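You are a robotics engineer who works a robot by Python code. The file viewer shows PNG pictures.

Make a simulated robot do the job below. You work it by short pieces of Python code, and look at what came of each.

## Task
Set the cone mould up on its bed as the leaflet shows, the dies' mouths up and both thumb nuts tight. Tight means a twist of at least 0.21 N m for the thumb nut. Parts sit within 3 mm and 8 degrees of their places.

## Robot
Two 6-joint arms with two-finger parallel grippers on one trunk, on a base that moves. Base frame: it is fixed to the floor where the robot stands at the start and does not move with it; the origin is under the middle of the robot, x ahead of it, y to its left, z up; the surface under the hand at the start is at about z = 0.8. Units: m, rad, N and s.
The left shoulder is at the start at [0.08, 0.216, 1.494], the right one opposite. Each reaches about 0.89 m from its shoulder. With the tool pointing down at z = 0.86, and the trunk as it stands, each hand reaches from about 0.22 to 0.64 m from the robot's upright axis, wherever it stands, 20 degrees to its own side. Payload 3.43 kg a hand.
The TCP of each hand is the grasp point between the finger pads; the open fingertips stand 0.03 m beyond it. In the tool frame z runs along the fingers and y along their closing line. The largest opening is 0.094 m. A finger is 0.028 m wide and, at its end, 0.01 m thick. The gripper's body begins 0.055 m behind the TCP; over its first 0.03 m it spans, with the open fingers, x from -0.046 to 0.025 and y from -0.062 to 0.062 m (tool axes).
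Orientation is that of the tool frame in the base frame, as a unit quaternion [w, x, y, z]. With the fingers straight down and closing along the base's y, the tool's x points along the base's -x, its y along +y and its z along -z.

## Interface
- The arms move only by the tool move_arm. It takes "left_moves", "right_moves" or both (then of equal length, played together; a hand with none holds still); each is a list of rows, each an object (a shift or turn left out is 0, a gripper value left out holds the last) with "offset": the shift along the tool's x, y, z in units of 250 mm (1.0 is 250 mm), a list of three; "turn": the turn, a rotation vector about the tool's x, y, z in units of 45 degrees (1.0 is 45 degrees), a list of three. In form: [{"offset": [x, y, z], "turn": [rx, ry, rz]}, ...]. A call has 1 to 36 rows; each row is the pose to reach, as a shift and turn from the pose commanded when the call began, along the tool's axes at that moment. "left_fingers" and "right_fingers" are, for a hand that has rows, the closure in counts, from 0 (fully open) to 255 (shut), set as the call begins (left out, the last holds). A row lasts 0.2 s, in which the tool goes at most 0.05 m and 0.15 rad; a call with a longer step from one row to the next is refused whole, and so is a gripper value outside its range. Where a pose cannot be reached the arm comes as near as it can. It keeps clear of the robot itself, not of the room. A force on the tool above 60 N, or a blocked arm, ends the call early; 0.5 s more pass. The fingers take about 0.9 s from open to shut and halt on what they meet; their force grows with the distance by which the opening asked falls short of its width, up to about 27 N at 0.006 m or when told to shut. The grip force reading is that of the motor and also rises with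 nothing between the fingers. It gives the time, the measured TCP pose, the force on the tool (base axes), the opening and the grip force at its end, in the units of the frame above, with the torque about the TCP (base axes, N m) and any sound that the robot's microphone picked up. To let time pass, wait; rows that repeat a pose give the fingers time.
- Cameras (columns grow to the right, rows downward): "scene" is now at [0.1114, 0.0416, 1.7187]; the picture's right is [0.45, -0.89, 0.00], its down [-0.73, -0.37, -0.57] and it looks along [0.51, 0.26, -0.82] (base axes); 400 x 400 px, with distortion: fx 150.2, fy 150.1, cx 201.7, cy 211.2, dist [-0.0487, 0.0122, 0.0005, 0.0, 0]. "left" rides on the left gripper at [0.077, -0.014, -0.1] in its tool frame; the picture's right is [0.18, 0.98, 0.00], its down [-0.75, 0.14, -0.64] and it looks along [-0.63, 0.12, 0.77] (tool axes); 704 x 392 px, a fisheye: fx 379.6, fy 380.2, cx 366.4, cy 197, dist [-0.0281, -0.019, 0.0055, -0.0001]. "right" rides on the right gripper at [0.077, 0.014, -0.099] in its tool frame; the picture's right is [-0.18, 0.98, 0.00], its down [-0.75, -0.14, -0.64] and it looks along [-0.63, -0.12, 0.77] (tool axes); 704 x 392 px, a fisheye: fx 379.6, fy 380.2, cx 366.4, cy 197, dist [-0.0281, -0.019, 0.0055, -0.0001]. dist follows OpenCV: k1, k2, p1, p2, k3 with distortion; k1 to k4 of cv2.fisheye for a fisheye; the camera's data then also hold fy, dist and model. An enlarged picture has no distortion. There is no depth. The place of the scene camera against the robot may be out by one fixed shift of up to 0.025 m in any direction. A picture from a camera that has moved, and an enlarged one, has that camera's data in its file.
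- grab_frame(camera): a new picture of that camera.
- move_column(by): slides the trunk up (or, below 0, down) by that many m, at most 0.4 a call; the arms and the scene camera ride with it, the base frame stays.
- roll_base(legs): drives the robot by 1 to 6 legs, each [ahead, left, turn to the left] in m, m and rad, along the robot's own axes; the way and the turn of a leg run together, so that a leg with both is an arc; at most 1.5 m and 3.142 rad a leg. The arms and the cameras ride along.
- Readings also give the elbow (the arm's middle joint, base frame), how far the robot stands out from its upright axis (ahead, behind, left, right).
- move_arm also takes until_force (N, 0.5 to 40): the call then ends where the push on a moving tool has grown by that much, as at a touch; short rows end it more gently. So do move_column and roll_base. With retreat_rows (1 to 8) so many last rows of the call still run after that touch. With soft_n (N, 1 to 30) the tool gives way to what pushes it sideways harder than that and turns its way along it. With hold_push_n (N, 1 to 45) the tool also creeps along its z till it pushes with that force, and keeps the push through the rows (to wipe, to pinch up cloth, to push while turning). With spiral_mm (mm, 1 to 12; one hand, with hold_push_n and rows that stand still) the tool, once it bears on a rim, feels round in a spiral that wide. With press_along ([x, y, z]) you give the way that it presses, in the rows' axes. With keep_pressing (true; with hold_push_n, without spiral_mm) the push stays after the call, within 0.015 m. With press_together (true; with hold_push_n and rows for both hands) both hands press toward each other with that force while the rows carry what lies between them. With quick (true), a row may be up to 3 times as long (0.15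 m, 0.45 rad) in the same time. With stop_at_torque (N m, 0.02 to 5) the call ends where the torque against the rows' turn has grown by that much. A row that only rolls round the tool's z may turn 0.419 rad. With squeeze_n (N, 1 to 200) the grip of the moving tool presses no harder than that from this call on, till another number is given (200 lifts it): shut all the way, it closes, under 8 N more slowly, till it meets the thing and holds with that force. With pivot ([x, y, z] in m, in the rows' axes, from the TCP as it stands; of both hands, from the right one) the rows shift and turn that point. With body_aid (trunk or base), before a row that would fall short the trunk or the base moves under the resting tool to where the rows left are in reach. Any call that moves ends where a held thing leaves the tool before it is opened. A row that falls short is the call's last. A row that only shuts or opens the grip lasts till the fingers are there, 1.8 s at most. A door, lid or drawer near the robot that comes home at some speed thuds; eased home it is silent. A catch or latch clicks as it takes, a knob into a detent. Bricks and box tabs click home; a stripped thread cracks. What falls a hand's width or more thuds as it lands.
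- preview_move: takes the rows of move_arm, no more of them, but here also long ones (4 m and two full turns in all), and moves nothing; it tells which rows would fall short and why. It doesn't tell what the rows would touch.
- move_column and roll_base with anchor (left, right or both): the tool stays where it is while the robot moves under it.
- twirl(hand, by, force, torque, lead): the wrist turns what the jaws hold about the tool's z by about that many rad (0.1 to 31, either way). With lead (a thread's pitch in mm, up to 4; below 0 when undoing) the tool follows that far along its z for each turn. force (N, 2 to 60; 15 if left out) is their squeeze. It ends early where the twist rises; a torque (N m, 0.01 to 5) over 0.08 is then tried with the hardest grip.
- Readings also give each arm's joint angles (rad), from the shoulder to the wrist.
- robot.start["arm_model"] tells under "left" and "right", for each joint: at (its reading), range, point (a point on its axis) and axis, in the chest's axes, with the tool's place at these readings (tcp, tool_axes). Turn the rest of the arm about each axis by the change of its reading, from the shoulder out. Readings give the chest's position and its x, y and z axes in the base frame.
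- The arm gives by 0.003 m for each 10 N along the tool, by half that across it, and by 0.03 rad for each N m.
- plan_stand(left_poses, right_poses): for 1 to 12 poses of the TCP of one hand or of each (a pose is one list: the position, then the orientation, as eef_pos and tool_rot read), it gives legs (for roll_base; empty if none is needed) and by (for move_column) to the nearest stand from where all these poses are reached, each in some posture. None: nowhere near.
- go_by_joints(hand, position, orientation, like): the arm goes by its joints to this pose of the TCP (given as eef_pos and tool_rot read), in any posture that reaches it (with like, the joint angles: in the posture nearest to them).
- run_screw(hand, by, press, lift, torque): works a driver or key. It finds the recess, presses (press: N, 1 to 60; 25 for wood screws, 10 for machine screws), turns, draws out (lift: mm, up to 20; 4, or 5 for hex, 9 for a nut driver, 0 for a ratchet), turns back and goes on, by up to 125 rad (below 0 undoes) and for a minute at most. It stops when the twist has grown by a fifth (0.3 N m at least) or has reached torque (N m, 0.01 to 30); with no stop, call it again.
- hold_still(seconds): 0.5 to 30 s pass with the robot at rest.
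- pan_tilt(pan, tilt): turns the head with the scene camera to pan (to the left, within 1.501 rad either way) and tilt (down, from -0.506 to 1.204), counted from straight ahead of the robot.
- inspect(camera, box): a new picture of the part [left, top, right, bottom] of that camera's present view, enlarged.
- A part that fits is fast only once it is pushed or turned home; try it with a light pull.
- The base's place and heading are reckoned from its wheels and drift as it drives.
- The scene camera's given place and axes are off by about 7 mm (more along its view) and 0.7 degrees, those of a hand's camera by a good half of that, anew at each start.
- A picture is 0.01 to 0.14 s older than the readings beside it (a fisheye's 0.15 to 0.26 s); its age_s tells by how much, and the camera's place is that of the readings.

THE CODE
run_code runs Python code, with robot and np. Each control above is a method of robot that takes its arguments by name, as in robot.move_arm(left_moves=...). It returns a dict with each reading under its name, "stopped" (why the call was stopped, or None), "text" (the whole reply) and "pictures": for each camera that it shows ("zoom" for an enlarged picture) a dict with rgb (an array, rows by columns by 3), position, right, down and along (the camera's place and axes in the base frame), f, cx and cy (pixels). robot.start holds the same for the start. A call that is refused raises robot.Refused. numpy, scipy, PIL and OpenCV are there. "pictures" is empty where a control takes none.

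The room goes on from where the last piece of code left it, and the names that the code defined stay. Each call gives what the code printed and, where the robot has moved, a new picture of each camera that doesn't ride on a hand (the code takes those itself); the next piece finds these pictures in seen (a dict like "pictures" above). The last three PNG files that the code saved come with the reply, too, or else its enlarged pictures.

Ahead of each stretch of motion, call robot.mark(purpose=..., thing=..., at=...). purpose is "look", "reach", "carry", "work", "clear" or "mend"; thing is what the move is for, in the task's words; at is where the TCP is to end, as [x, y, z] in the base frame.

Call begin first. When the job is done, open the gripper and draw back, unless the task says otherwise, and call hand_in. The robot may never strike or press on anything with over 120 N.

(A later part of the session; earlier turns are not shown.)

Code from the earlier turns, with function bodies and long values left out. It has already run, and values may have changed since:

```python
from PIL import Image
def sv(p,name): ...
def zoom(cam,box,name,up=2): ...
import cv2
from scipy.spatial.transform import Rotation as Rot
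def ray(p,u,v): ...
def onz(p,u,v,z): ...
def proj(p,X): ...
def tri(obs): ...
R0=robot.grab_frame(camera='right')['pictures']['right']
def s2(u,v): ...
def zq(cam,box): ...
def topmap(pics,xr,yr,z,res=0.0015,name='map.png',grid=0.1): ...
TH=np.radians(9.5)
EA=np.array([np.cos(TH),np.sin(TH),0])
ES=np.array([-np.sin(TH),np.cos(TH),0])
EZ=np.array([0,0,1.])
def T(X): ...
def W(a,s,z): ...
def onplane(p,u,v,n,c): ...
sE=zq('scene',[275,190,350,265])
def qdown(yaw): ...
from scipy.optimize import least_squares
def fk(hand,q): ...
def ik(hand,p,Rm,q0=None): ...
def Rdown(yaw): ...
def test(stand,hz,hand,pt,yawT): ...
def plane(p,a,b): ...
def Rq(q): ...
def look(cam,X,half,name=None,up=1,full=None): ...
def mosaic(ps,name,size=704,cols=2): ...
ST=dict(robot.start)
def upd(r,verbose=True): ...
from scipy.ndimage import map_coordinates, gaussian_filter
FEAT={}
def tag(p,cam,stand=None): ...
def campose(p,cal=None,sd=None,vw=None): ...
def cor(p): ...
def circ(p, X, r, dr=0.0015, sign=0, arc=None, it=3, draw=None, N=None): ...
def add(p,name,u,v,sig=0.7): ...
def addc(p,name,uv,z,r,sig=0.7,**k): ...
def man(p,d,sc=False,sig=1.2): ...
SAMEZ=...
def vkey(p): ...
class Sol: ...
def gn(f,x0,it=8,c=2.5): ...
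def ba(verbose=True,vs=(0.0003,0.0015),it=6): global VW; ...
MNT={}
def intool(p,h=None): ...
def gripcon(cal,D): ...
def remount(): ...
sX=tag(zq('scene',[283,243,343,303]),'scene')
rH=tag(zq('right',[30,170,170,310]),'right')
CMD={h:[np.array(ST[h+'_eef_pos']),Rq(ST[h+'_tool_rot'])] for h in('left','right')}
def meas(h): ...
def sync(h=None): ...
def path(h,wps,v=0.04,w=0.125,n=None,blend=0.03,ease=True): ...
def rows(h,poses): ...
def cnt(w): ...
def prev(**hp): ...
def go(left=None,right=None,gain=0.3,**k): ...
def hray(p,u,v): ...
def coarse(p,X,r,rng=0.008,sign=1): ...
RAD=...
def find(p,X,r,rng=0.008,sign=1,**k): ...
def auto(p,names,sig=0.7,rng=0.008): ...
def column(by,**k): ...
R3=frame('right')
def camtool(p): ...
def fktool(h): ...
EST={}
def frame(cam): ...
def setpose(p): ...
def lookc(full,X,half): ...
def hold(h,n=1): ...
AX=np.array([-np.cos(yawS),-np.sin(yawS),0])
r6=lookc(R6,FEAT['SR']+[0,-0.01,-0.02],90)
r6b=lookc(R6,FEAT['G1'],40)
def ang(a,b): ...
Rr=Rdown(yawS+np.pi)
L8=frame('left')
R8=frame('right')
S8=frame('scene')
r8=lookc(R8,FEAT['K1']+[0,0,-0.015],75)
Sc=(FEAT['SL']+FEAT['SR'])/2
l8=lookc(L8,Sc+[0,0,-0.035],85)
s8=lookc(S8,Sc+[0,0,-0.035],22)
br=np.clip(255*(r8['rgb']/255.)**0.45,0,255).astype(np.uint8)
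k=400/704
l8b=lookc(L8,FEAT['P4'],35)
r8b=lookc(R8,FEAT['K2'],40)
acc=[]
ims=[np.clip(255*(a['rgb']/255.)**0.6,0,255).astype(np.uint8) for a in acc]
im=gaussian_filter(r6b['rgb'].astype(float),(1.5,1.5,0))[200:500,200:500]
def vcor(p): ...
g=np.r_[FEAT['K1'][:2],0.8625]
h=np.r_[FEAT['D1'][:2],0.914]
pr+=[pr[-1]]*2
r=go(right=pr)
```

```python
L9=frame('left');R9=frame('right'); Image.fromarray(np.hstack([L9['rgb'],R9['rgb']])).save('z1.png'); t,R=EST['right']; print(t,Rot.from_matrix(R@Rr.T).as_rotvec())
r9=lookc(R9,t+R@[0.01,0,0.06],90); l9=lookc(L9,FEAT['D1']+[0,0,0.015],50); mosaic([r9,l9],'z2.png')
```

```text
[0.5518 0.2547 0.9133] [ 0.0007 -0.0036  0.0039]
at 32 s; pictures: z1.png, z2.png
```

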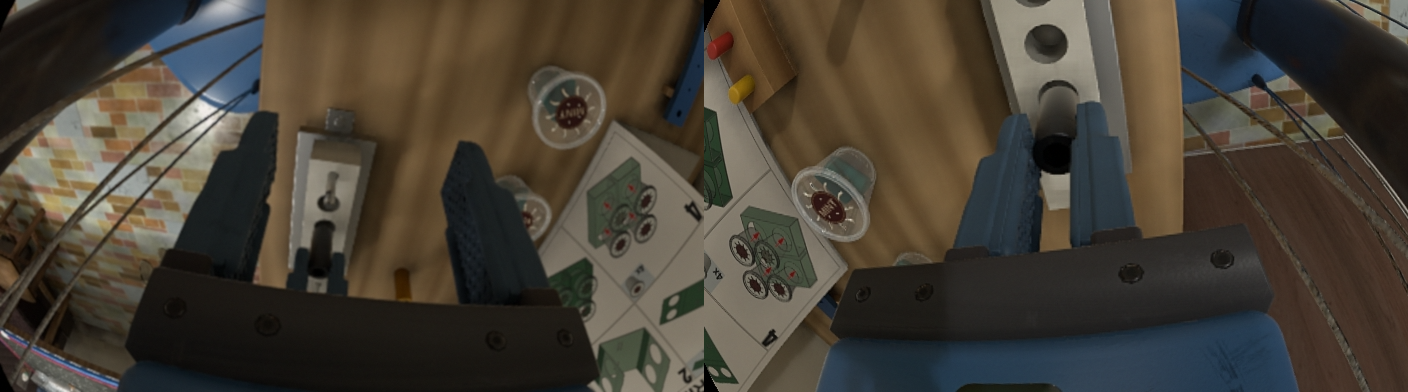

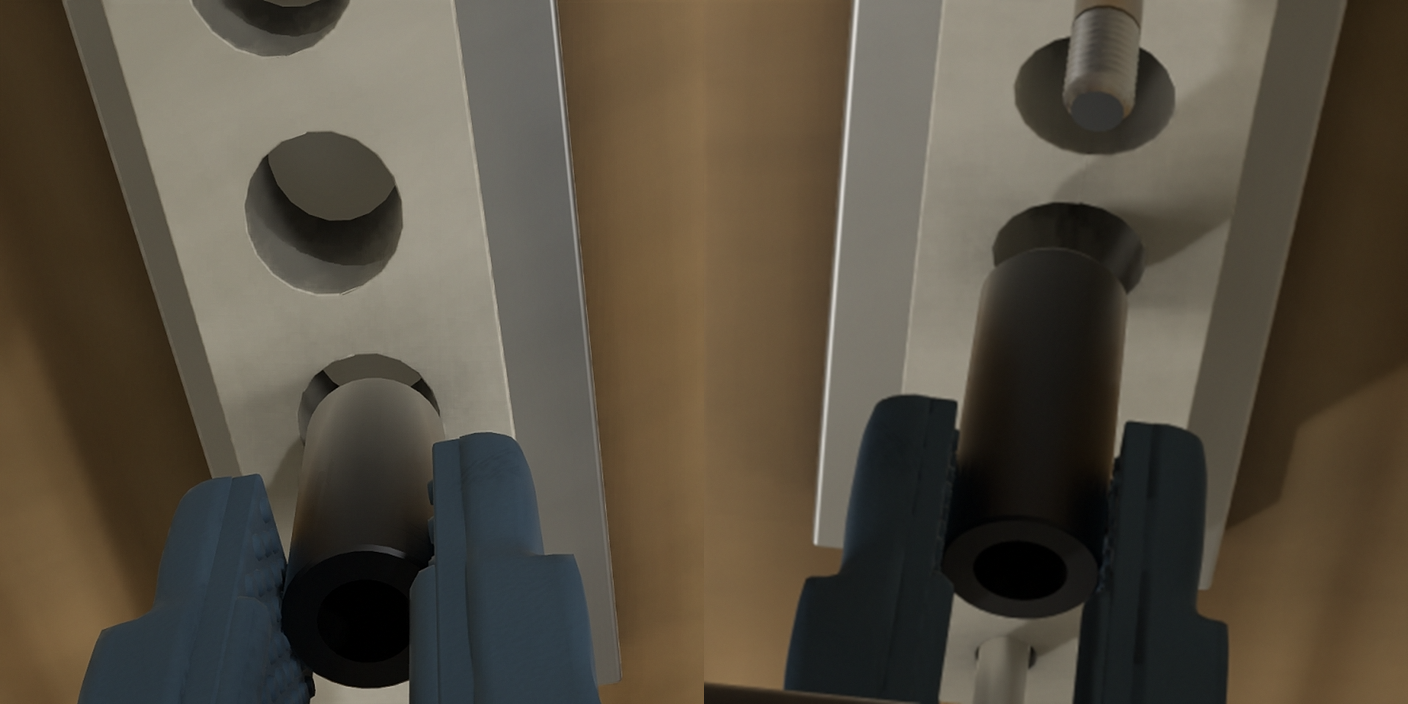

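```python
def arcfit(p,X,r,arc,dr=0.002,sign=0,it=3):
    q=cor(p); X=np.array(X,float); g=gaussian_filter(p['rgb'].astype(float),(0.8,0.8,0))
    an=np.radians(np.arange(arc[0],arc[1],2.5)); D=np.stack([np.cos(an),np.sin(an),0*an],1)
    if 'dbg' not in p: p['dbg']=p['rgb'].copy()
    for k in range(it):
        rs=np.linspace(r-dr,r+dr,81); uv=proj(q,(X+rs[None,:,None]*D[:,None,:]).reshape(-1,3))
        I=np.stack([map_coordinates(g[...,c],[uv[:,1],uv[:,0]],order=3,prefilter=False,mode='nearest') for c in range(3)],-1).reshape(len(an),-1,3)
        Gd=np.gradient(I,axis=1); Gd=np.linalg.norm(Gd,axis=2) if sign==0 else sign*Gd.sum(2)
        e=rs[Gd.argmax(1)][:,None]*D[:,:2]
        s=least_squares(lambda x:(np.linalg.norm(e-x*1e-3,axis=1)-r)*1e3,[0,0],loss='soft_l1' if k==0 else 'cauchy',f_scale=0.1)
        X=X+np.r_[s.x*1e-3,0]; dr=max(dr*0.5,0.0005)
    for w in proj(q,X+r*D)[::2]: cv2.circle(p['dbg'],(int(round(w[0])),int(round(w[1]))),0,(0,255,0),-1)
    return X,proj(q,X)[0],float(np.median(np.abs(s.fun)))
def facing(p,X,half=65):
    d=np.array(p['position'])-X; a=np.degrees(np.arctan2(d[1],d[0])); return (a-half,a+half)
def dieoff(pics,hole,foot):
    obs=[]
    for p in pics:
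        Xh,_,e1=arcfit(p,hole,0.0104,facing(p,hole),sign=1); Xf,uv,e2=arcfit(p,foot+Xh-hole,0.0099,facing(p,hole,60),dr=0.0015)
        print(p['cam'],'hole d',((Xh-hole)*1e3).round(2),'foot-hole',((Xf-Xh)*1e3).round(2),round(e1,3),round(e2,3))
        q=cor(p); q['position']=q['position']-(Xh-hole); obs.append((q,*uv))
    if len(obs)>1:
        X,e=tri(obs); print('tri',((X-hole)*1e3).round(2),e); return X-hole
    return Xf-Xh
off=dieoff([r9,l9],FEAT['D1'],t+R@[0,0,0.064]); mosaic([r9['dbg'],l9['dbg']],'z1.png')
print('top',find(l9,t+R@[0,0,0.017],0.0057)[1]-FEAT['D1'],R.T@(find(r9,t+R@[0,0,0.017],0.0057,rng=0.003)[1]-t))
```

```text
right hole d [0.86 0.11 0.  ] foot-hole [-1.18  0.11  6.94] 0.038 0.023
left hole d [-0.54  0.26  0.  ] foot-hole [-1.17 -1.71  6.94] 0.038 0.136
tri [-1.31 -0.5   8.14] [0.0001, 0.0001]
top [-0.0018 -0.0008  0.0539] [-0.0003 -0.0002  0.017 ]
at 32 s; pictures: z1.png
```

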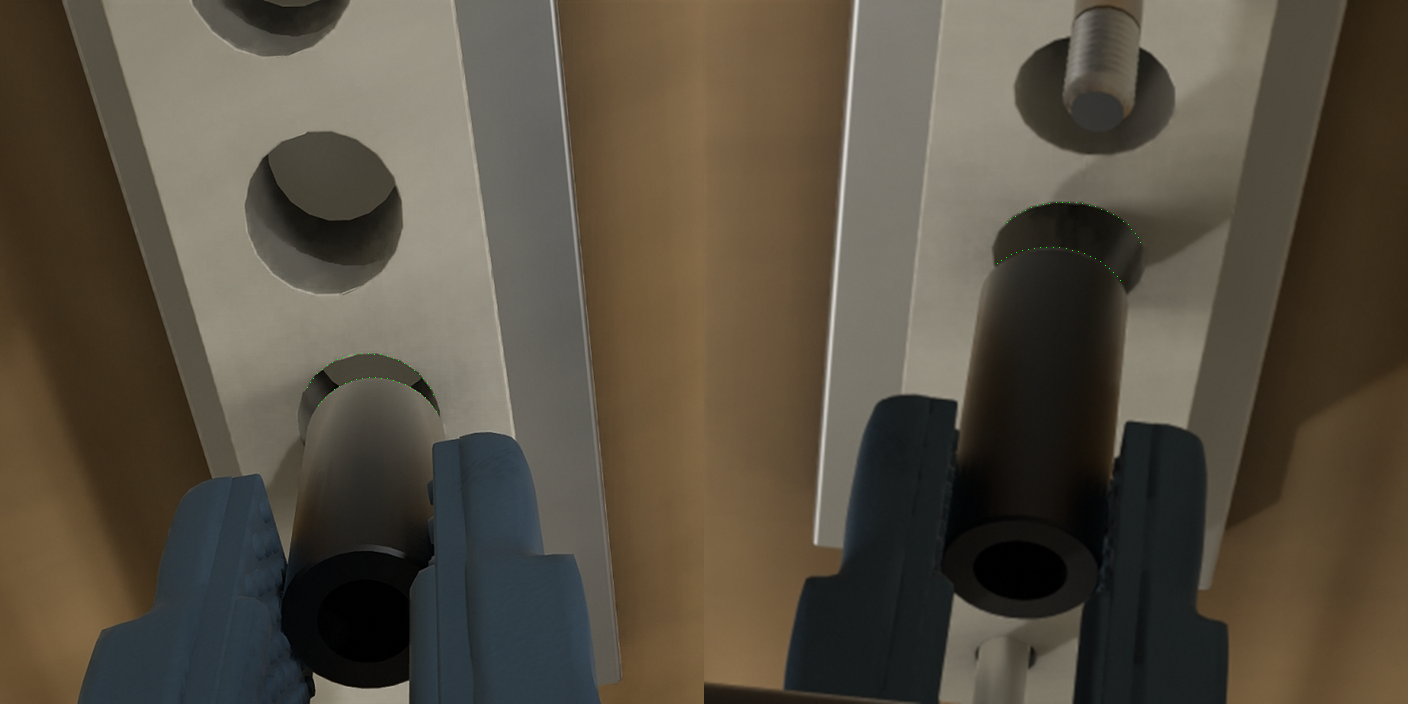

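```python
def rel(h,d,rv=None):
    return (CMD[h][0]+np.array(d,float),CMD[h][1] if rv is None else Rot.from_rotvec(rv).as_matrix()@CMD[h][1])
def checkdie(hole,foot_t=(0,0,0.063),useL=True):
    global Lx,Rx,rx,lx
    Lx=frame('left');Rx=frame('right'); t,R=EST['right']; print(t,Rot.from_matrix(R@Rr.T).as_rotvec())
    f=t+R@np.array(foot_t); rx=lookc(Rx,f,60); lx=lookc(Lx,hole+[0,0,0.012],45)
    off=dieoff([rx,lx] if useL else [rx],hole,f); mosaic([rx['dbg'],lx.get('dbg',lx['rgb'])],'z1.png'); return off
r=go(right=[rel('right',[-off[0],-off[1],-0.0052])]*3)
off=checkdie(FEAT['D1'])
```

```text
t 32.3 stopped: None chest z 1.4944 {'left_mean force': [-0.28, -0.32, -0.35], 'right_mean force': [-0.25, 0.45, -1.69], "right joints allow a turn about the tool's z of": [4.014, -1.92]}
  right [0.5525 0.2562 0.9091] err mm [-1.2  0.5  0.6] mrad [-0. -2.  3.] F [-0.9, 0.7, -1.1] M [0.0, -0.01, -0.01] open 0.0193 grip 27.2
[0.5519 0.2555 0.9087] [-0.0003 -0.003   0.0034]
right hole d [ 0.41 -0.08  0.  ] foot-hole [-0.7   0.57  3.39] 0.038 0.013
left hole d [-0.33  0.31  0.  ] foot-hole [-0.73 -0.04  3.39] 0.036 0.144
tri [-0.76  0.36  3.8 ] [0.0, 0.0]
at 32 s; pictures: scene, z1.png
```

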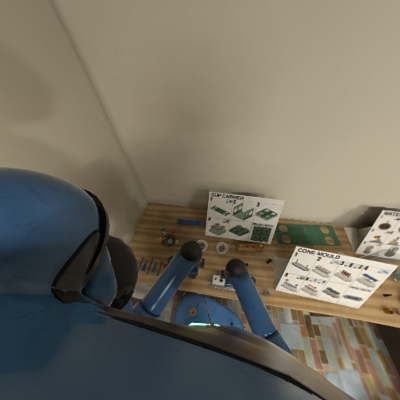

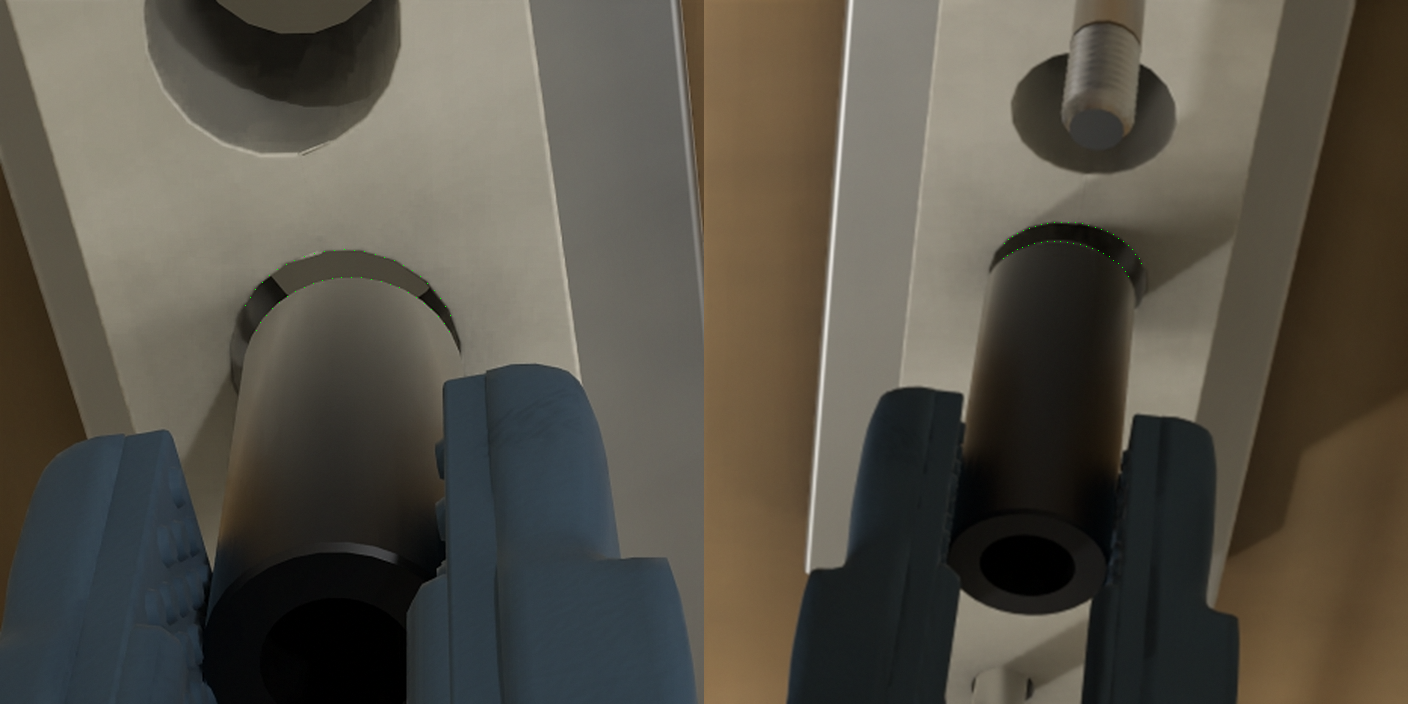

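```python
def insert(h,off,depths,f=5):
    return go(**{h:[rel(h,[-off[0],-off[1],-d*1e-3]) for d in depths]},until_force=f)
r=insert('right',off,[1,2,3.5,5,7,11,16,21,26,30,33,35,36.5])
```

```text
t 35.5 stopped: stopped in row 13 (right hand): the force on the tool changed by as much as was asked; the commanded pose now lies on the row's line, as far along as the tool got chest z 1.4944 {"right joints allow a turn about the tool's z of": [4.014, -1.92], 'stopped in row 13 (right hand)': "the force on the tool changed by as much as was asked; the commanded pose now lies on the row's line, as far along as the tool got"}
  right [0.5533 0.2533 0.8758] err mm [-0.8 -2.2  3.6] mrad [ 1. -2.  2.] F [-0.6, -0.5, -0.6] M [0.01, -0.04, 0.0] open 0.0193 grip 27.0
at 35 s; pictures: scene
```

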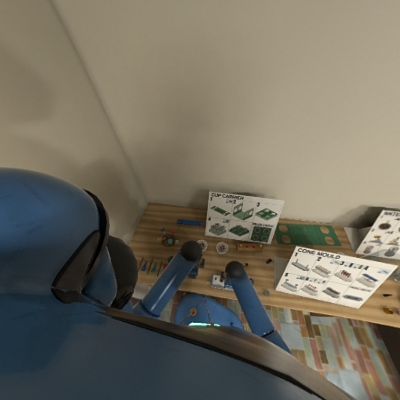

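```python
def resync(h): frame(h); CMD[h]=list(EST[h])
def release(h,w):
    r=go(**{h:hold(h,3),h+'_fingers':cnt(w)},gain=0); assert abs(r[h+'_opening']-w)<0.006; return r
def plus(ps,n=2): return ps+[ps[-1]]*n
resync('right'); robot.mark(purpose='clear',thing='black die',at=[*FEAT['D1'][:2].tolist(),0.92])
release('right',0.042)
p=CMD['right'][0]; g=np.r_[FEAT['G1'][:2],0.8625]
robot.mark(purpose='reach',thing='brass die',at=g.tolist())
pr=plus(path('right',[(np.r_[p[:2],0.93],Rr),(np.r_[g[:2],0.925],Rr),(g,Rr)],v=0.032,blend=0.025))
r=go(right=pr)
Ra=frame('right');La=frame('left'); ra=lookc(Ra,FEAT['G1']+[0,0,-0.015],75); auto(ra,['G1']); t,R=EST['right']; Xg=find(ra,FEAT['G1'],0.0068)[1]; print(R.T@(Xg-t))
la=lookc(La,FEAT['D1']+[0,0,0.012],60); mosaic([ra,la],'z1.png'); print(find(la,FEAT['D1']+[0,0,0.0155],0.0057)[1]-FEAT['D1'])
```

```text
t 36.6 stopped: None chest z 1.4944 {'left_mean force': [0.14, 0.08, 0.0], 'right_mean force': [0.15, -0.01, -0.11], "right joints allow a turn about the tool's z of": [4.014, -1.92]}
  right [0.5531 0.2519 0.8748] err mm [-0.  -1.3 -0.4] mrad [ 2. -2.  0.] F [-0.2, 1.0, 0.8] M [-0.01, 0.02, 0.01] open 0.0423 grip 0.0
t 39.5 stopped: None chest z 1.4944 {'left_mean force': [0.23, -0.08, -0.34], 'right_mean force': [0.06, -0.06, -0.24], "right joints allow a turn about the tool's z of": [4.363, -1.571]}
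  right [0.6703 0.1686 0.8637] err mm [0.5 0.6 1.2] mrad [-3.  5. -2.] F [0.1, -0.1, -0.2] M [0.02, -0.01, -0.02] open 0.0423 grip 0.1
right G1 d mm [ 0.4 -0.1] r 6.95 res 0.002 
[ 0.0012 -0.0007  0.0166]
[-0.0004 -0.0019  0.0155]
at 40 s; pictures: scene, z1.png
```

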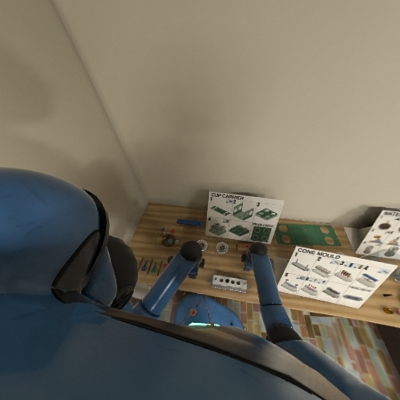

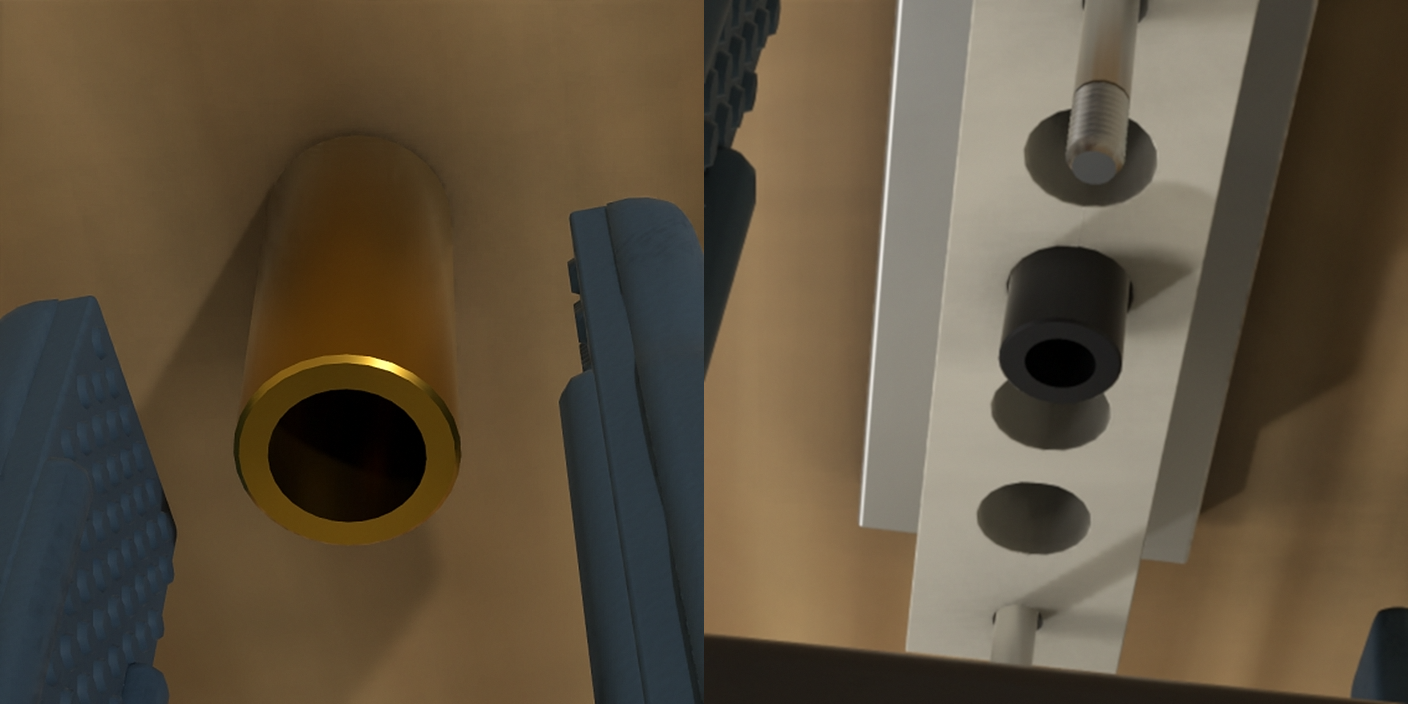

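```python
CMD['right']=list(EST['right'])
r=go(right=[rel('right',R@[0.001,-0.0006,0])]*5,right_fingers=255,gain=0.1)
assert 0.016<r['right_opening']<0.022
robot.mark(purpose='carry',thing='brass die',at=[*FEAT['D0'][:2].tolist(),0.875])
h=np.r_[FEAT['D0'][:2]+[0.0008,0.0002],0.9098]
pr=plus(path('right',[(np.r_[g[:2],0.95],Rr),(np.r_[h[:2],0.955],Rr),(h,Rr)],v=0.03,blend=0.025))
r=go(right=pr)
def arcfit(p,X,r,arc,dr=0.002,sign=0,it=3,skip=0):
    q=cor(p); X=np.array(X,float); g=gaussian_filter(p['rgb'].astype(float),(0.8,0.8,0))
    an=np.arange(arc[0],arc[1],2.5); an=np.radians(an[np.abs(an-np.mean(arc))>=skip]); D=np.stack([np.cos(an),np.sin(an),0*an],1)
    if 'dbg' not in p: p['dbg']=p['rgb'].copy()
    for k in range(it):
        rs=np.linspace(r-dr,r+dr,81); uv=proj(q,(X+rs[None,:,None]*D[:,None,:]).reshape(-1,3))
        I=np.stack([map_coordinates(g[...,c],[uv[:,1],uv[:,0]],order=3,prefilter=False,mode='nearest') for c in range(3)],-1).reshape(len(an),-1,3)
        Gd=np.gradient(I,axis=1); Gd=np.linalg.norm(Gd,axis=2) if sign==0 else sign*Gd.sum(2)
        e=rs[Gd.argmax(1)][:,None]*D[:,:2]
        s=least_squares(lambda x:(np.linalg.norm(e-x*1e-3,axis=1)-r)*1e3,[0,0],loss='soft_l1' if k==0 else 'cauchy',f_scale=0.1)
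        X=X+np.r_[s.x*1e-3,0]; dr=max(dr*0.5,0.0005)
    for w in proj(q,X+r*D): cv2.circle(p['dbg'],(int(round(w[0])),int(round(w[1]))),0,(0,255,0),-1)
    return X,proj(q,X)[0],float(np.median(np.abs(s.fun)))
SKIP={'left':0,'right':0}
def dieoff(pics,hole,foot):
    obs=[]
    for p in pics:
        sk=SKIP[p['cam']]
        Xh,_,e1=arcfit(p,hole,0.0104,facing(p,hole,75 if sk else 65),sign=1,skip=sk); Xf,uv,e2=arcfit(p,foot+Xh-hole,0.0099,facing(p,hole,65 if sk else 55),dr=0.001,skip=sk)
        print(p['cam'],'hole d',((Xh-hole)*1e3).round(2),'foot-hole',((Xf-Xh)*1e3).round(2),round(e1,3),round(e2,3))
        q=cor(p); q['position']=q['position']-(Xh-hole); obs.append((q,*uv))
    if len(obs)>1:
        X,e=tri(obs); print('tri',((X-hole)*1e3).round(2),e); return X-hole
    return Xf-Xh
SKIP['left']=35; off=checkdie(FEAT['D0'])
```

```text
t 40.6 stopped: None chest z 1.4944 {'left_mean force': [-0.01, 0.03, 0.07], 'right_mean force': [-0.32, 0.05, 0.16], "right joints allow a turn about the tool's z of": [4.363, -1.571]}
  right [0.6719 0.1691 0.8624] err mm [ 1.7  0.9 -0. ] mrad [-1.  0.  2.] F [-0.2, -0.6, 0.0] M [-0.01, 0.02, 0.0] open 0.0189 grip 27.4
t 43.7 stopped: None chest z 1.4944 {'left_mean force': [-0.23, 0.21, -0.26], 'right_mean force': [-0.25, -0.47, -1.25], "right joints allow a turn about the tool's z of": [3.84, -1.92]}
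  right [0.5497 0.2864 0.9091] err mm [ 0.5  0.8 -0.7] mrad [-2.  1.  5.] F [0.2, 0.7, -0.9] M [0.02, -0.02, 0.04] open 0.0189 grip 26.9
[0.5494 0.2861 0.9091] [-0.0011 -0.0011  0.004 ]
right hole d [ 0.11 -0.76  0.  ] foot-hole [0.99 1.93 3.84] 0.039 0.024
left hole d [-0.91 -0.69  0.  ] foot-hole [1.18 0.13 3.84] 0.061 0.034
tri [0.94 1.28 5.15] [0.0, 0.0]
at 44 s; pictures: scene, z1.png
```

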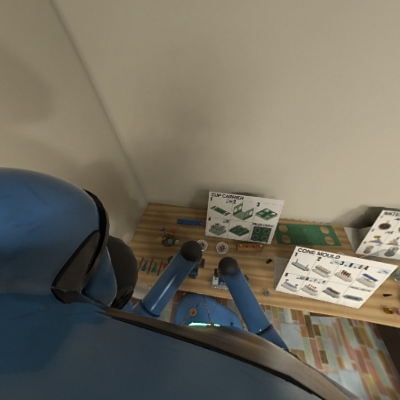

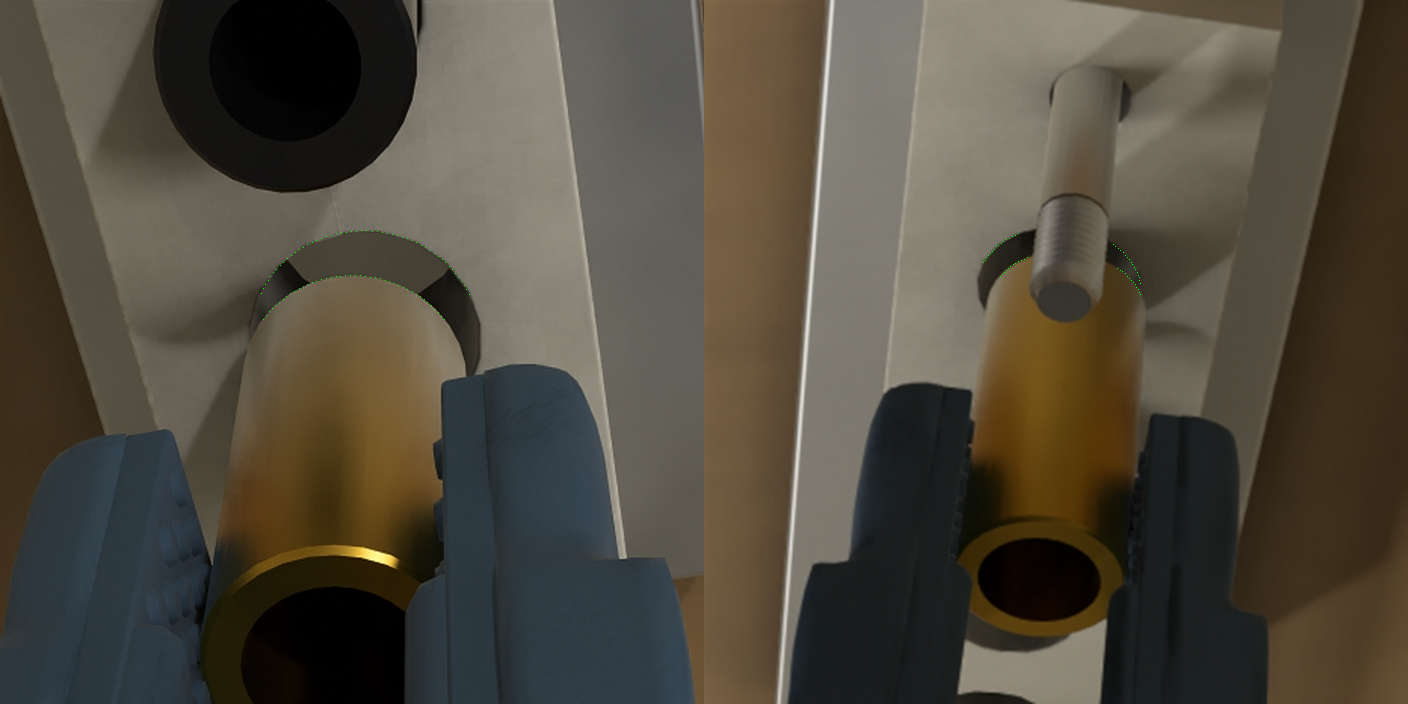

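```python
r=insert('right',[off[0],off[1]-0.0003],[1,2.5,4,5.5,7,9,13,18,23,28,32,35,36.5,38])
```

```text
t 47.3 stopped: stopped in row 14 (right hand): the force on the tool changed by as much as was asked; the commanded pose now lies on the row's line, as far along as the tool got chest z 1.4944 {"right joints allow a turn about the tool's z of": [4.014, -1.92], 'stopped in row 14 (right hand)': "the force on the tool changed by as much as was asked; the commanded pose now lies on the row's line, as far along as the tool got"}
  right [0.5483 0.284  0.8751] err mm [-0.1 -0.8  3.5] mrad [-1.  1.  3.] F [-0.6, 0.1, 0.1] M [-0.02, 0.04, 0.02] open 0.0189 grip 27.2
at 47 s; pictures: scene
```

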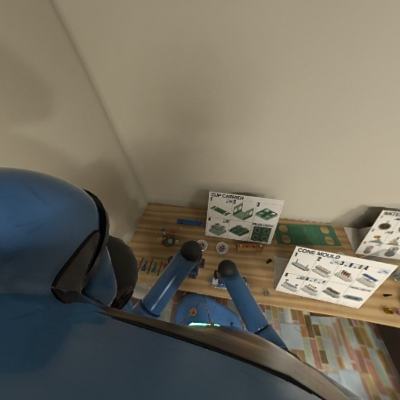

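```python
resync('right')
TL,e=tri([(cor(rH),300,457),(cor(sX),158*400/704,52*400/704)]); BL=onz(cor(tag(R3,'right')),67,9,0.80); print(T(TL),e,T(BL),T(onz(cor(tag(R0,'right',0)),391,104,0.80)))
BR=onz(cor(tag(sE,'scene',0)),*s2(437,778),0.80); print('BR',T(BR)); TR=TL+BR-BL; print('TR',T(TR))
LEAF=np.array([BL+u*(BR-BL)+v*(TL-BL)+w*EA for u in np.r_[0,0.01,0.03,np.linspace(0.06,0.94,30),0.97,0.99,1] for v in np.linspace(0,1,60) for w in (0,0.006)])
BOX=[((-0.046,-0.049,-0.13),(0.028,0.049,-0.055)),((-0.04,-0.04,-0.205),(0.04,0.04,-0.13)),((-0.016,-0.04,-0.055),(0.016,0.04,0.03))]
def clear(h,pose,P):
    t,R=pose; Q=(P-t)@R; out=[]
    for lo,hi in BOX: out.append(np.linalg.norm(np.maximum(0,np.maximum(lo-Q,Q-hi)),axis=1).min())
    out.append(np.linalg.norm(Q-(MNT[h][0]+[0.008,0,-0.01]),axis=1).min()-0.035)
    C=np.array(ST['chest axes']).T; c=np.array(ST['chest position']); q,e=ik(h,C.T@(t-c),C.T@R,ST[h+'_joint angles']); pts=[c+C@a for a in fk(h,q)[2]]
    a,b=pts[3],pts[5]; u=np.clip((P-a)@(b-a)/((b-a)@(b-a)),0,1); out.append(np.linalg.norm(P-a-u[:,None]*(b-a),axis=1).min()-0.046)
    return np.array(out),e
R0_=Rdown(TH+np.radians(-15)); ty=R0_[:,1]; Lr=Rot.from_rotvec(np.cross(EZ,ty)*np.radians(8)).as_matrix()
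piv=np.r_[FEAT['K2'][:2],0.798]+0.0093*ty; g=piv+Lr@(np.r_[FEAT['K2'][:2],0.8625]-piv); Rk=Lr@R0_
print(T(g),T(g-0.205*Rk[:,2]),clear('right',(g,Rk),LEAF))
p=CMD['right'][0]
pr=plus(path('right',[(np.r_[p[:2],0.935],Rr),(g+0.045*ES+[0,0,0.04],Rk),(g-0.032*Rk[:,2],Rk),(g,Rk)],v=0.03,w=0.135,blend=0.014))
for a in pr: print(T(a[0]),*clear('right',a,LEAF))
prev(right=pr);
```

```text
[ 0.7308 -0.1204  1.0616] [0.0016, 0.0016] [ 0.5849 -0.108   0.8   ] [ 0.5834 -0.1052  0.8   ]
BR [ 0.5491 -0.5238  0.8   ]
TR [ 0.695  -0.5362  1.0616]
[ 0.7327 -0.0705  0.8632] [ 0.7401 -0.043   1.0662] (array([0.0219, 0.0318, 0.0466, 0.0619, 0.0317]), np.float64(2.9214987516707697e-10))
[0.5879 0.1901 0.8817] [0.276  0.274  0.2838 0.2078 0.2863] 3.9712135176957617e-13
[0.5879 0.1901 0.9042] [0.2778 0.2776 0.2846 0.2134 0.2918] 2.814444729937331e-08
[0.589  0.1884 0.9308] [0.2787 0.2804 0.2842 0.2187 0.297 ] 3.601451354037245e-11
[0.5983 0.1746 0.9327] [0.2593 0.2637 0.2652 0.2117 0.286 ] 5.6929710881761594e-11
[0.609  0.1586 0.9304] [0.2378 0.2449 0.2441 0.2026 0.271 ] 3.112876364483357e-11
[0.6197 0.1427 0.928 ] [0.2172 0.227  0.2236 0.1944 0.2552] 1.1581925046670374e-11
[0.6304 0.1267 0.9256] [0.1974 0.2101 0.2039 0.1868 0.2388] 6.432647240735665e-13
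[0.6412 0.1108 0.9233] [0.1786 0.1942 0.185  0.1796 0.2222] 2.4708378046891233e-12
[0.6519 0.0948 0.9209] [0.1608 0.1793 0.167  0.1725 0.2056] 3.1726504196368393e-10
[0.6626 0.0789 0.9186] [0.1439 0.1651 0.1501 0.1654 0.189 ] 6.336123897786846e-09
[0.6733 0.0629 0.9162] [0.1281 0.1517 0.1344 0.1581 0.1724] 1.9859807361715845e-14
[0.684  0.0469 0.9139] [0.1133 0.139  0.1199 0.1504 0.1559] 7.857262139991877e-13
[0.6948 0.031  0.9115] [0.0996 0.1254 0.1065 0.1424 0.1394] 2.059260920842642e-11
[0.7055 0.015  0.9092] [0.0868 0.1104 0.0943 0.134  0.1233] 3.579846238057167e-10
[ 0.7162 -0.0009  0.9068] [0.075  0.0946 0.0832 0.1252 0.1075] 4.4862032011815695e-09
[ 0.7269 -0.0169  0.9044] [0.0642 0.079  0.0732 0.1163 0.0924] 1.0504289568496405e-14
[ 0.7331 -0.039   0.9004] [0.0465 0.0586 0.0565 0.0981 0.0708] 5.492975337739519e-13
[ 0.7337 -0.0644  0.8908] [0.0241 0.0353 0.0393 0.072  0.0437] 2.0843662366743194e-11
[ 0.733  -0.0695  0.8706] [0.0219 0.0321 0.0441 0.0639 0.0335] 1.4439549786511795e-10
[ 0.7327 -0.0705  0.8632] [0.0219 0.0318 0.0466 0.0619 0.0317] 2.913189306506743e-10
[ 0.7327 -0.0705  0.8632] [0.0219 0.0318 0.0466 0.0619 0.0317] 2.913189306506743e-10
[ 0.7327 -0.0705  0.8632] [0.0219 0.0318 0.0466 0.0619 0.0317] 2.913189306506743e-10
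every row is in reach
at 47 s; pictures: scene
```

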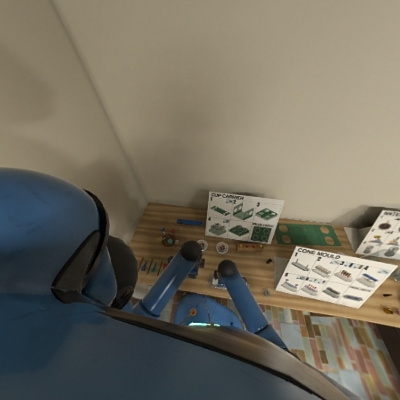

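```python
robot.mark(purpose='clear',thing='brass die',at=[*FEAT['D0'][:2].tolist(),0.935])
release('right',0.042)
robot.mark(purpose='reach',thing='second black die',at=g.tolist())
r=go(right=pr)
Ra=frame('right');Sa=frame('scene'); ra=lookc(Ra,FEAT['K2']+[0,0,-0.015],75); auto(ra,['K2']); t,R=EST['right']; Xg=find(ra,FEAT['K2'],0.0057)[1]; print(R.T@(Xg-t),Rk.T@(FEAT['K2']-g))
sa=lookc(Sa,TL,40); mosaic([ra,sa],'z1.png'); sv(Ra,'z2.png')
```

```text
t 48.5 stopped: None chest z 1.4944 {'left_mean force': [0.24, -0.03, 0.22], 'right_mean force': [-0.18, 0.09, 0.04], "right joints allow a turn about the tool's z of": [4.014, -1.92]}
  right [0.5474 0.2843 0.8745] err mm [-1.  -0.2  0.2] mrad [-1.  2.  1.] F [-0.5, 0.6, -0.8] M [0.03, -0.03, 0.03] open 0.0418 grip 0.1
t 53.0 stopped: None chest z 1.4944 {'left_mean force': [-0.73, 0.03, -0.37], 'right_mean force': [0.56, -0.36, 0.0], "right joints allow a turn about the tool's z of": [2.793, -3.142]}
  right [0.7336 0.0512 0.8624] err mm [-0.7 -0.2 -0.8] mrad [ 1. -0.  6.] F [0.5, -0.9, 0.8] M [-0.03, 0.0, 0.01] open 0.0418 grip 0.1
right K2 d mm [ 0.2 -1.1] r 5.75 res 0.002 
[-0.0005 -0.0083  0.0177] [ 0.     -0.0065  0.0186]
at 53 s; pictures: scene, z1.png, z2.png
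```

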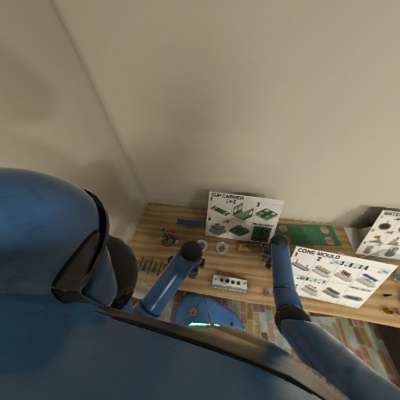

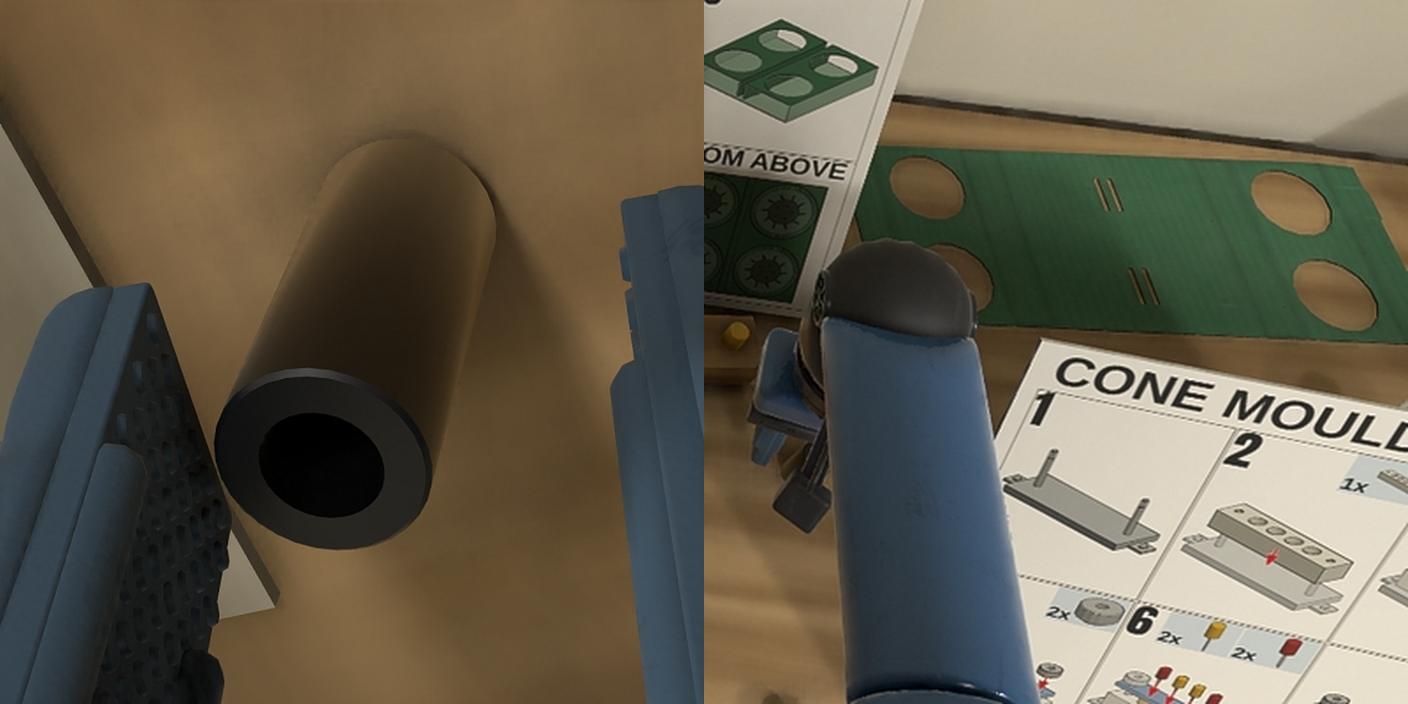

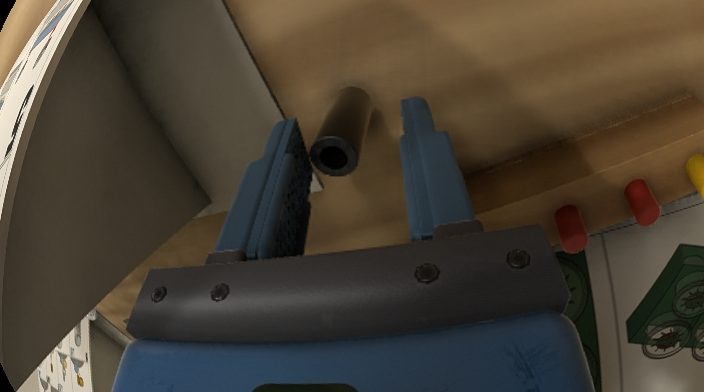

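```python
CMD['right']=list(EST['right'])
r=go(right=[rel('right',R@[-0.0003,-0.002,0])]*5,right_fingers=255,gain=0.1)
assert 0.016<r['right_opening']<0.0205
robot.mark(purpose='carry',thing='second black die',at=[*FEAT['D2'][:2].tolist(),0.875])
h=np.r_[FEAT['D2'][:2]+[0.0,-0.0008],0.9098]
pr=plus(path('right',[(g-0.035*Rk[:,2],Rk),(g+0.04*ES+[0,0,0.06],Rk),(np.r_[h[:2],0.95],Rr),(h,Rr)],v=0.03,w=0.135,blend=0.02))
print(min(clear('right',a,LEAF)[0].min() for a in pr[:8]))
r=go(right=pr)
SKIP['left']=0
Lx=frame('left');Rx=frame('right'); t,R=EST['right']; print(t,Rot.from_matrix(R@Rr.T).as_rotvec())
rx=lookc(Rx,t+R@[0.005,0,0.055],75); lx=lookc(Lx,FEAT['D2']+[0,0,0.02],50); mosaic([rx,lx],'z1.png')
```

```text
t 54.1 stopped: None chest z 1.4944 {'left_mean force': [-0.21, 0.04, 0.23], 'right_mean force': [-0.43, 0.22, 0.52], "right joints allow a turn about the tool's z of": [2.793, -3.142]}
  right [0.7342 0.0503 0.8612] err mm [-0.1  0.3 -1.1] mrad [-1.  1. -4.] F [-0.7, 0.0, 0.8] M [0.0, 0.02, 0.01] open 0.0191 grip 26.6
0.020804876053133296
t 58.9 stopped: None chest z 1.4944 {'left_mean force': [0.12, 0.07, 0.24], 'right_mean force': [0.16, -0.37, -0.91], "right joints allow a turn about the tool's z of": [4.014, -1.745]}
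  right [0.5573 0.2244 0.9091] err mm [ 0.3 -0.8 -0.7] mrad [ 4.  5. -5.] F [0.5, 0.0, -0.2] M [-0.02, 0.03, -0.05] open 0.0191 grip 26.8
[0.5569 0.2244 0.9091] [ 0.0043  0.0034 -0.0044]
at 59 s; pictures: scene, z1.png
```

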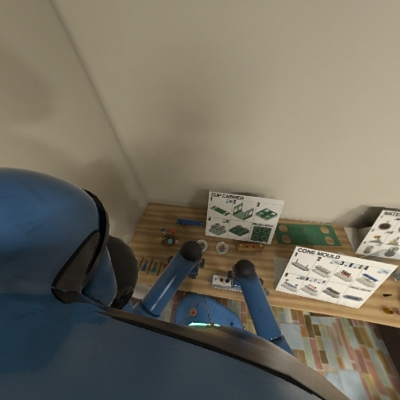

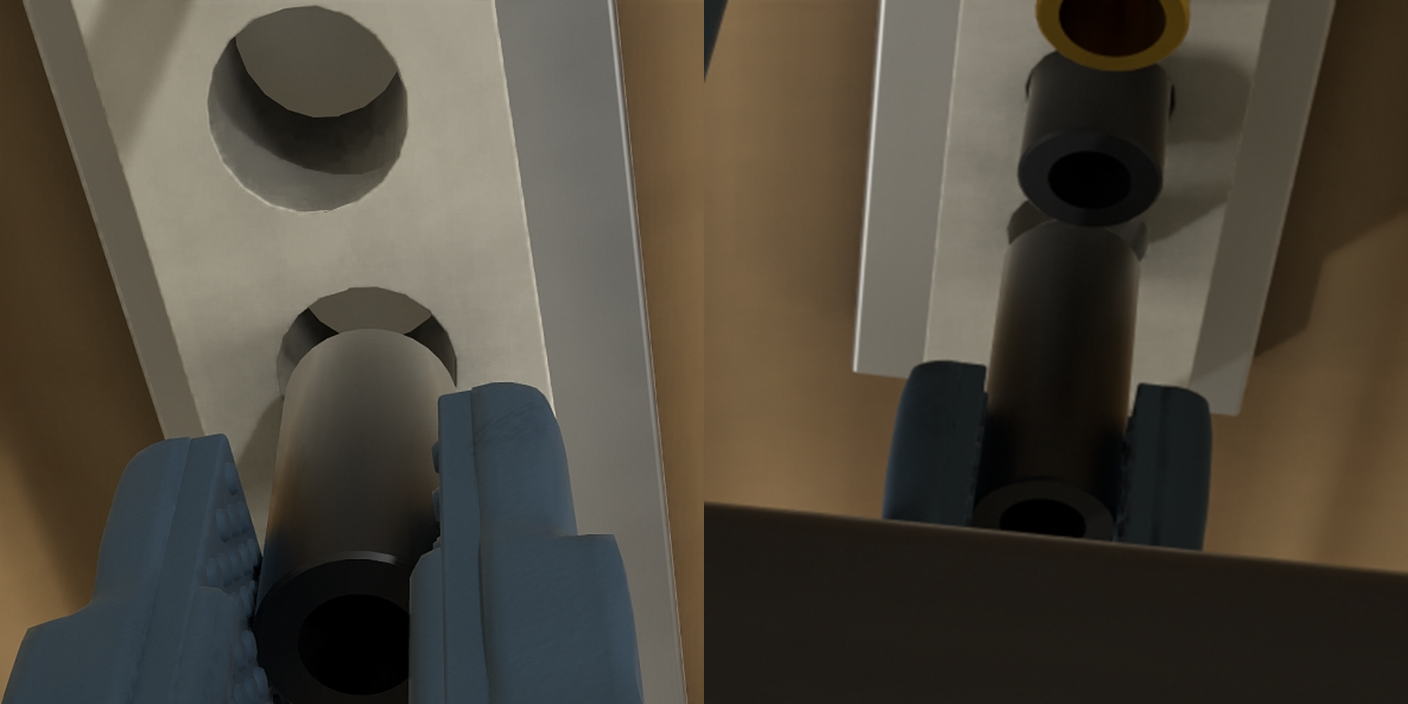

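```python
hole=FEAT['D2']; f=t+R@[0,0,0.061]
Xh,_,e1=arcfit(rx,hole,0.0104,facing(rx,hole),sign=1); Xf,uv,e2=arcfit(rx,f+Xh-hole,0.0099,facing(rx,hole,55),dr=0.0025); print(Xh-hole,Xf-Xh,e1,e2)
Xh2,_,e1=arcfit(lx,hole+[-0.0006,-0.0008,0],0.0104,facing(lx,hole,100),sign=1,skip=62,dr=0.001); Xf2,uv2,e2=arcfit(lx,f+Xh2-hole,0.0099,facing(lx,hole,80),dr=0.0015,skip=35); print(Xh2-hole,Xf2-Xh2,e1,e2)
q1=cor(rx);q1['position']=q1['position']-(Xh-hole); q2=cor(lx);q2['position']=q2['position']-(Xh2-hole)
X,e=tri([(q1,*uv),(q2,*uv2)]); off=X-hole; print('foot',off*1e3,e)
tp=t+R@[0,0,0.015]
_,u1,e1=arcfit(rx,tp,0.0057,facing(rx,tp,80),sign=1,dr=0.002); _,u2,e2=arcfit(lx,tp+Xh2-Xh,0.0057,facing(lx,tp,90),sign=1,dr=0.002)
X2,e=tri([(q1,*u1),(q2,*u2)]); print('top',(X2-hole)*1e3,e,e1,e2, R.T@(X2+Xh-hole-t))
mosaic([rx['dbg'],lx['dbg']],'z1.png')
```

```text
[ 0.0001 -0.0017  0.    ] [-0.0003 -0.003   0.0058] 0.034942346671093354 0.03094277106569822
[-0.0005 -0.0004  0.    ] [-0.0002 -0.0005  0.0058] 0.0642719047693821 0.049246592185789306
foot [-0.069  -2.212   4.2915] [0.0002, 0.0002]
top [ 0.1945 -1.1176 50.912 ] [0.0001, 0.0001] 0.1611699488935619 0.011201059640657176 [ 0.0013 -0.0002  0.0159]
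at 59 s; pictures: z1.png
```

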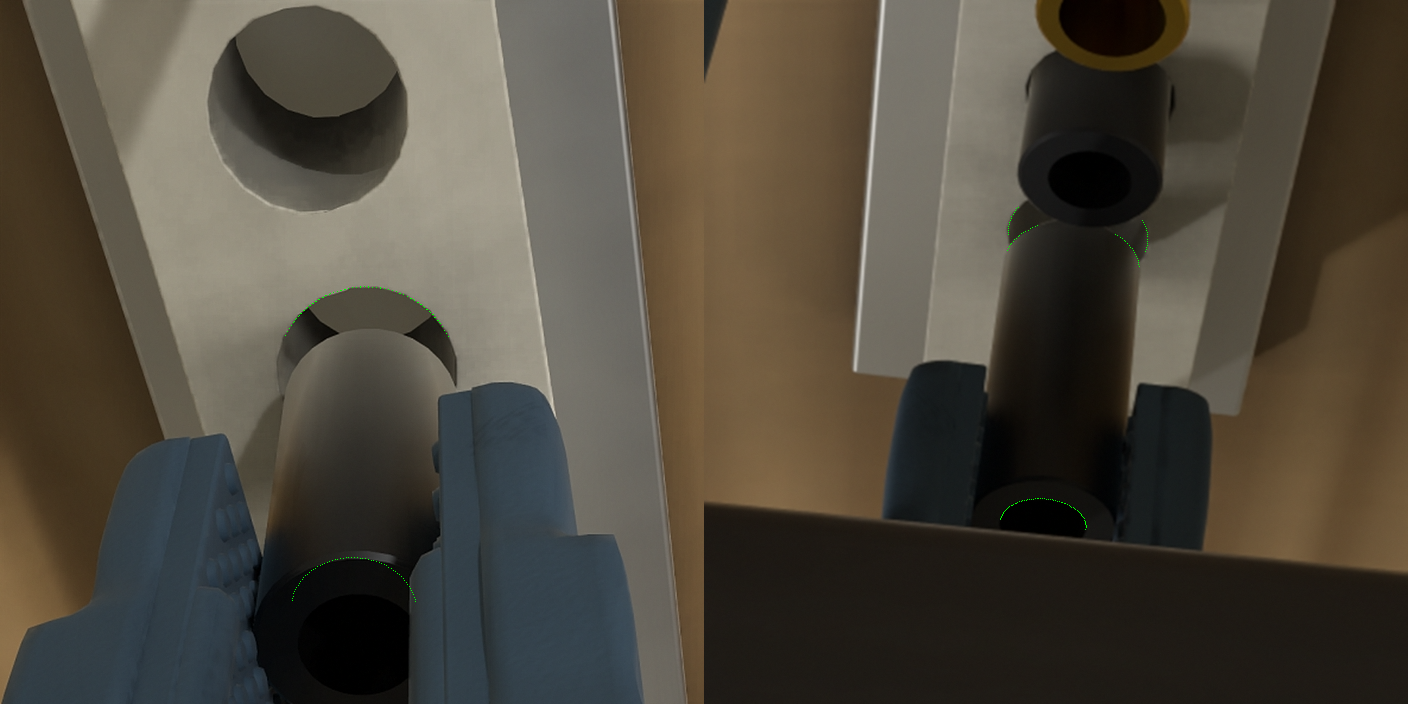

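```python
rx.pop('dbg');lx.pop('dbg')
zf=hole[2]+0.007; f0=onz(cor(rx),368,329,zf)+0.0099*AX
Xf,uv,e2=arcfit(rx,f0,0.0099,facing(rx,hole,55),dr=0.001); print(Xf-Xh,e2)
X,e=tri([(q1,*uv),(q2,*uv2)]); off=X-hole; print('foot',off*1e3,e,R.T@(X+Xh-hole-t))
t0=onz(cor(rx),359,645,zf+0.0465); _,u1,e1=arcfit(rx,t0,0.0057,(-100,150),sign=1,dr=0.001)
X2,e=tri([(q1,*u1),(q2,*u2)]); print('top',(X2-hole)*1e3,e,e1, R.T@(X2+Xh-hole-t))
print(find(rx,FEAT['D3'],0.0104)[1]-FEAT['D3'])
mosaic([rx['dbg']],'z1.png',cols=1)
```

```text
[-0.0005  0.0013  0.007 ] 0.012255011478802362
foot [-0.5002  1.1448  7.2835] [0.0, 0.0] [-0.0008  0.      0.0595]
top [-0.263   1.4228 52.7579] [0.0001, 0.0001] 0.03812347065601518 [-0.0013 -0.0001  0.0141]
[ 0.0001 -0.0014  0.    ]
at 59 s; pictures: z1.png
```

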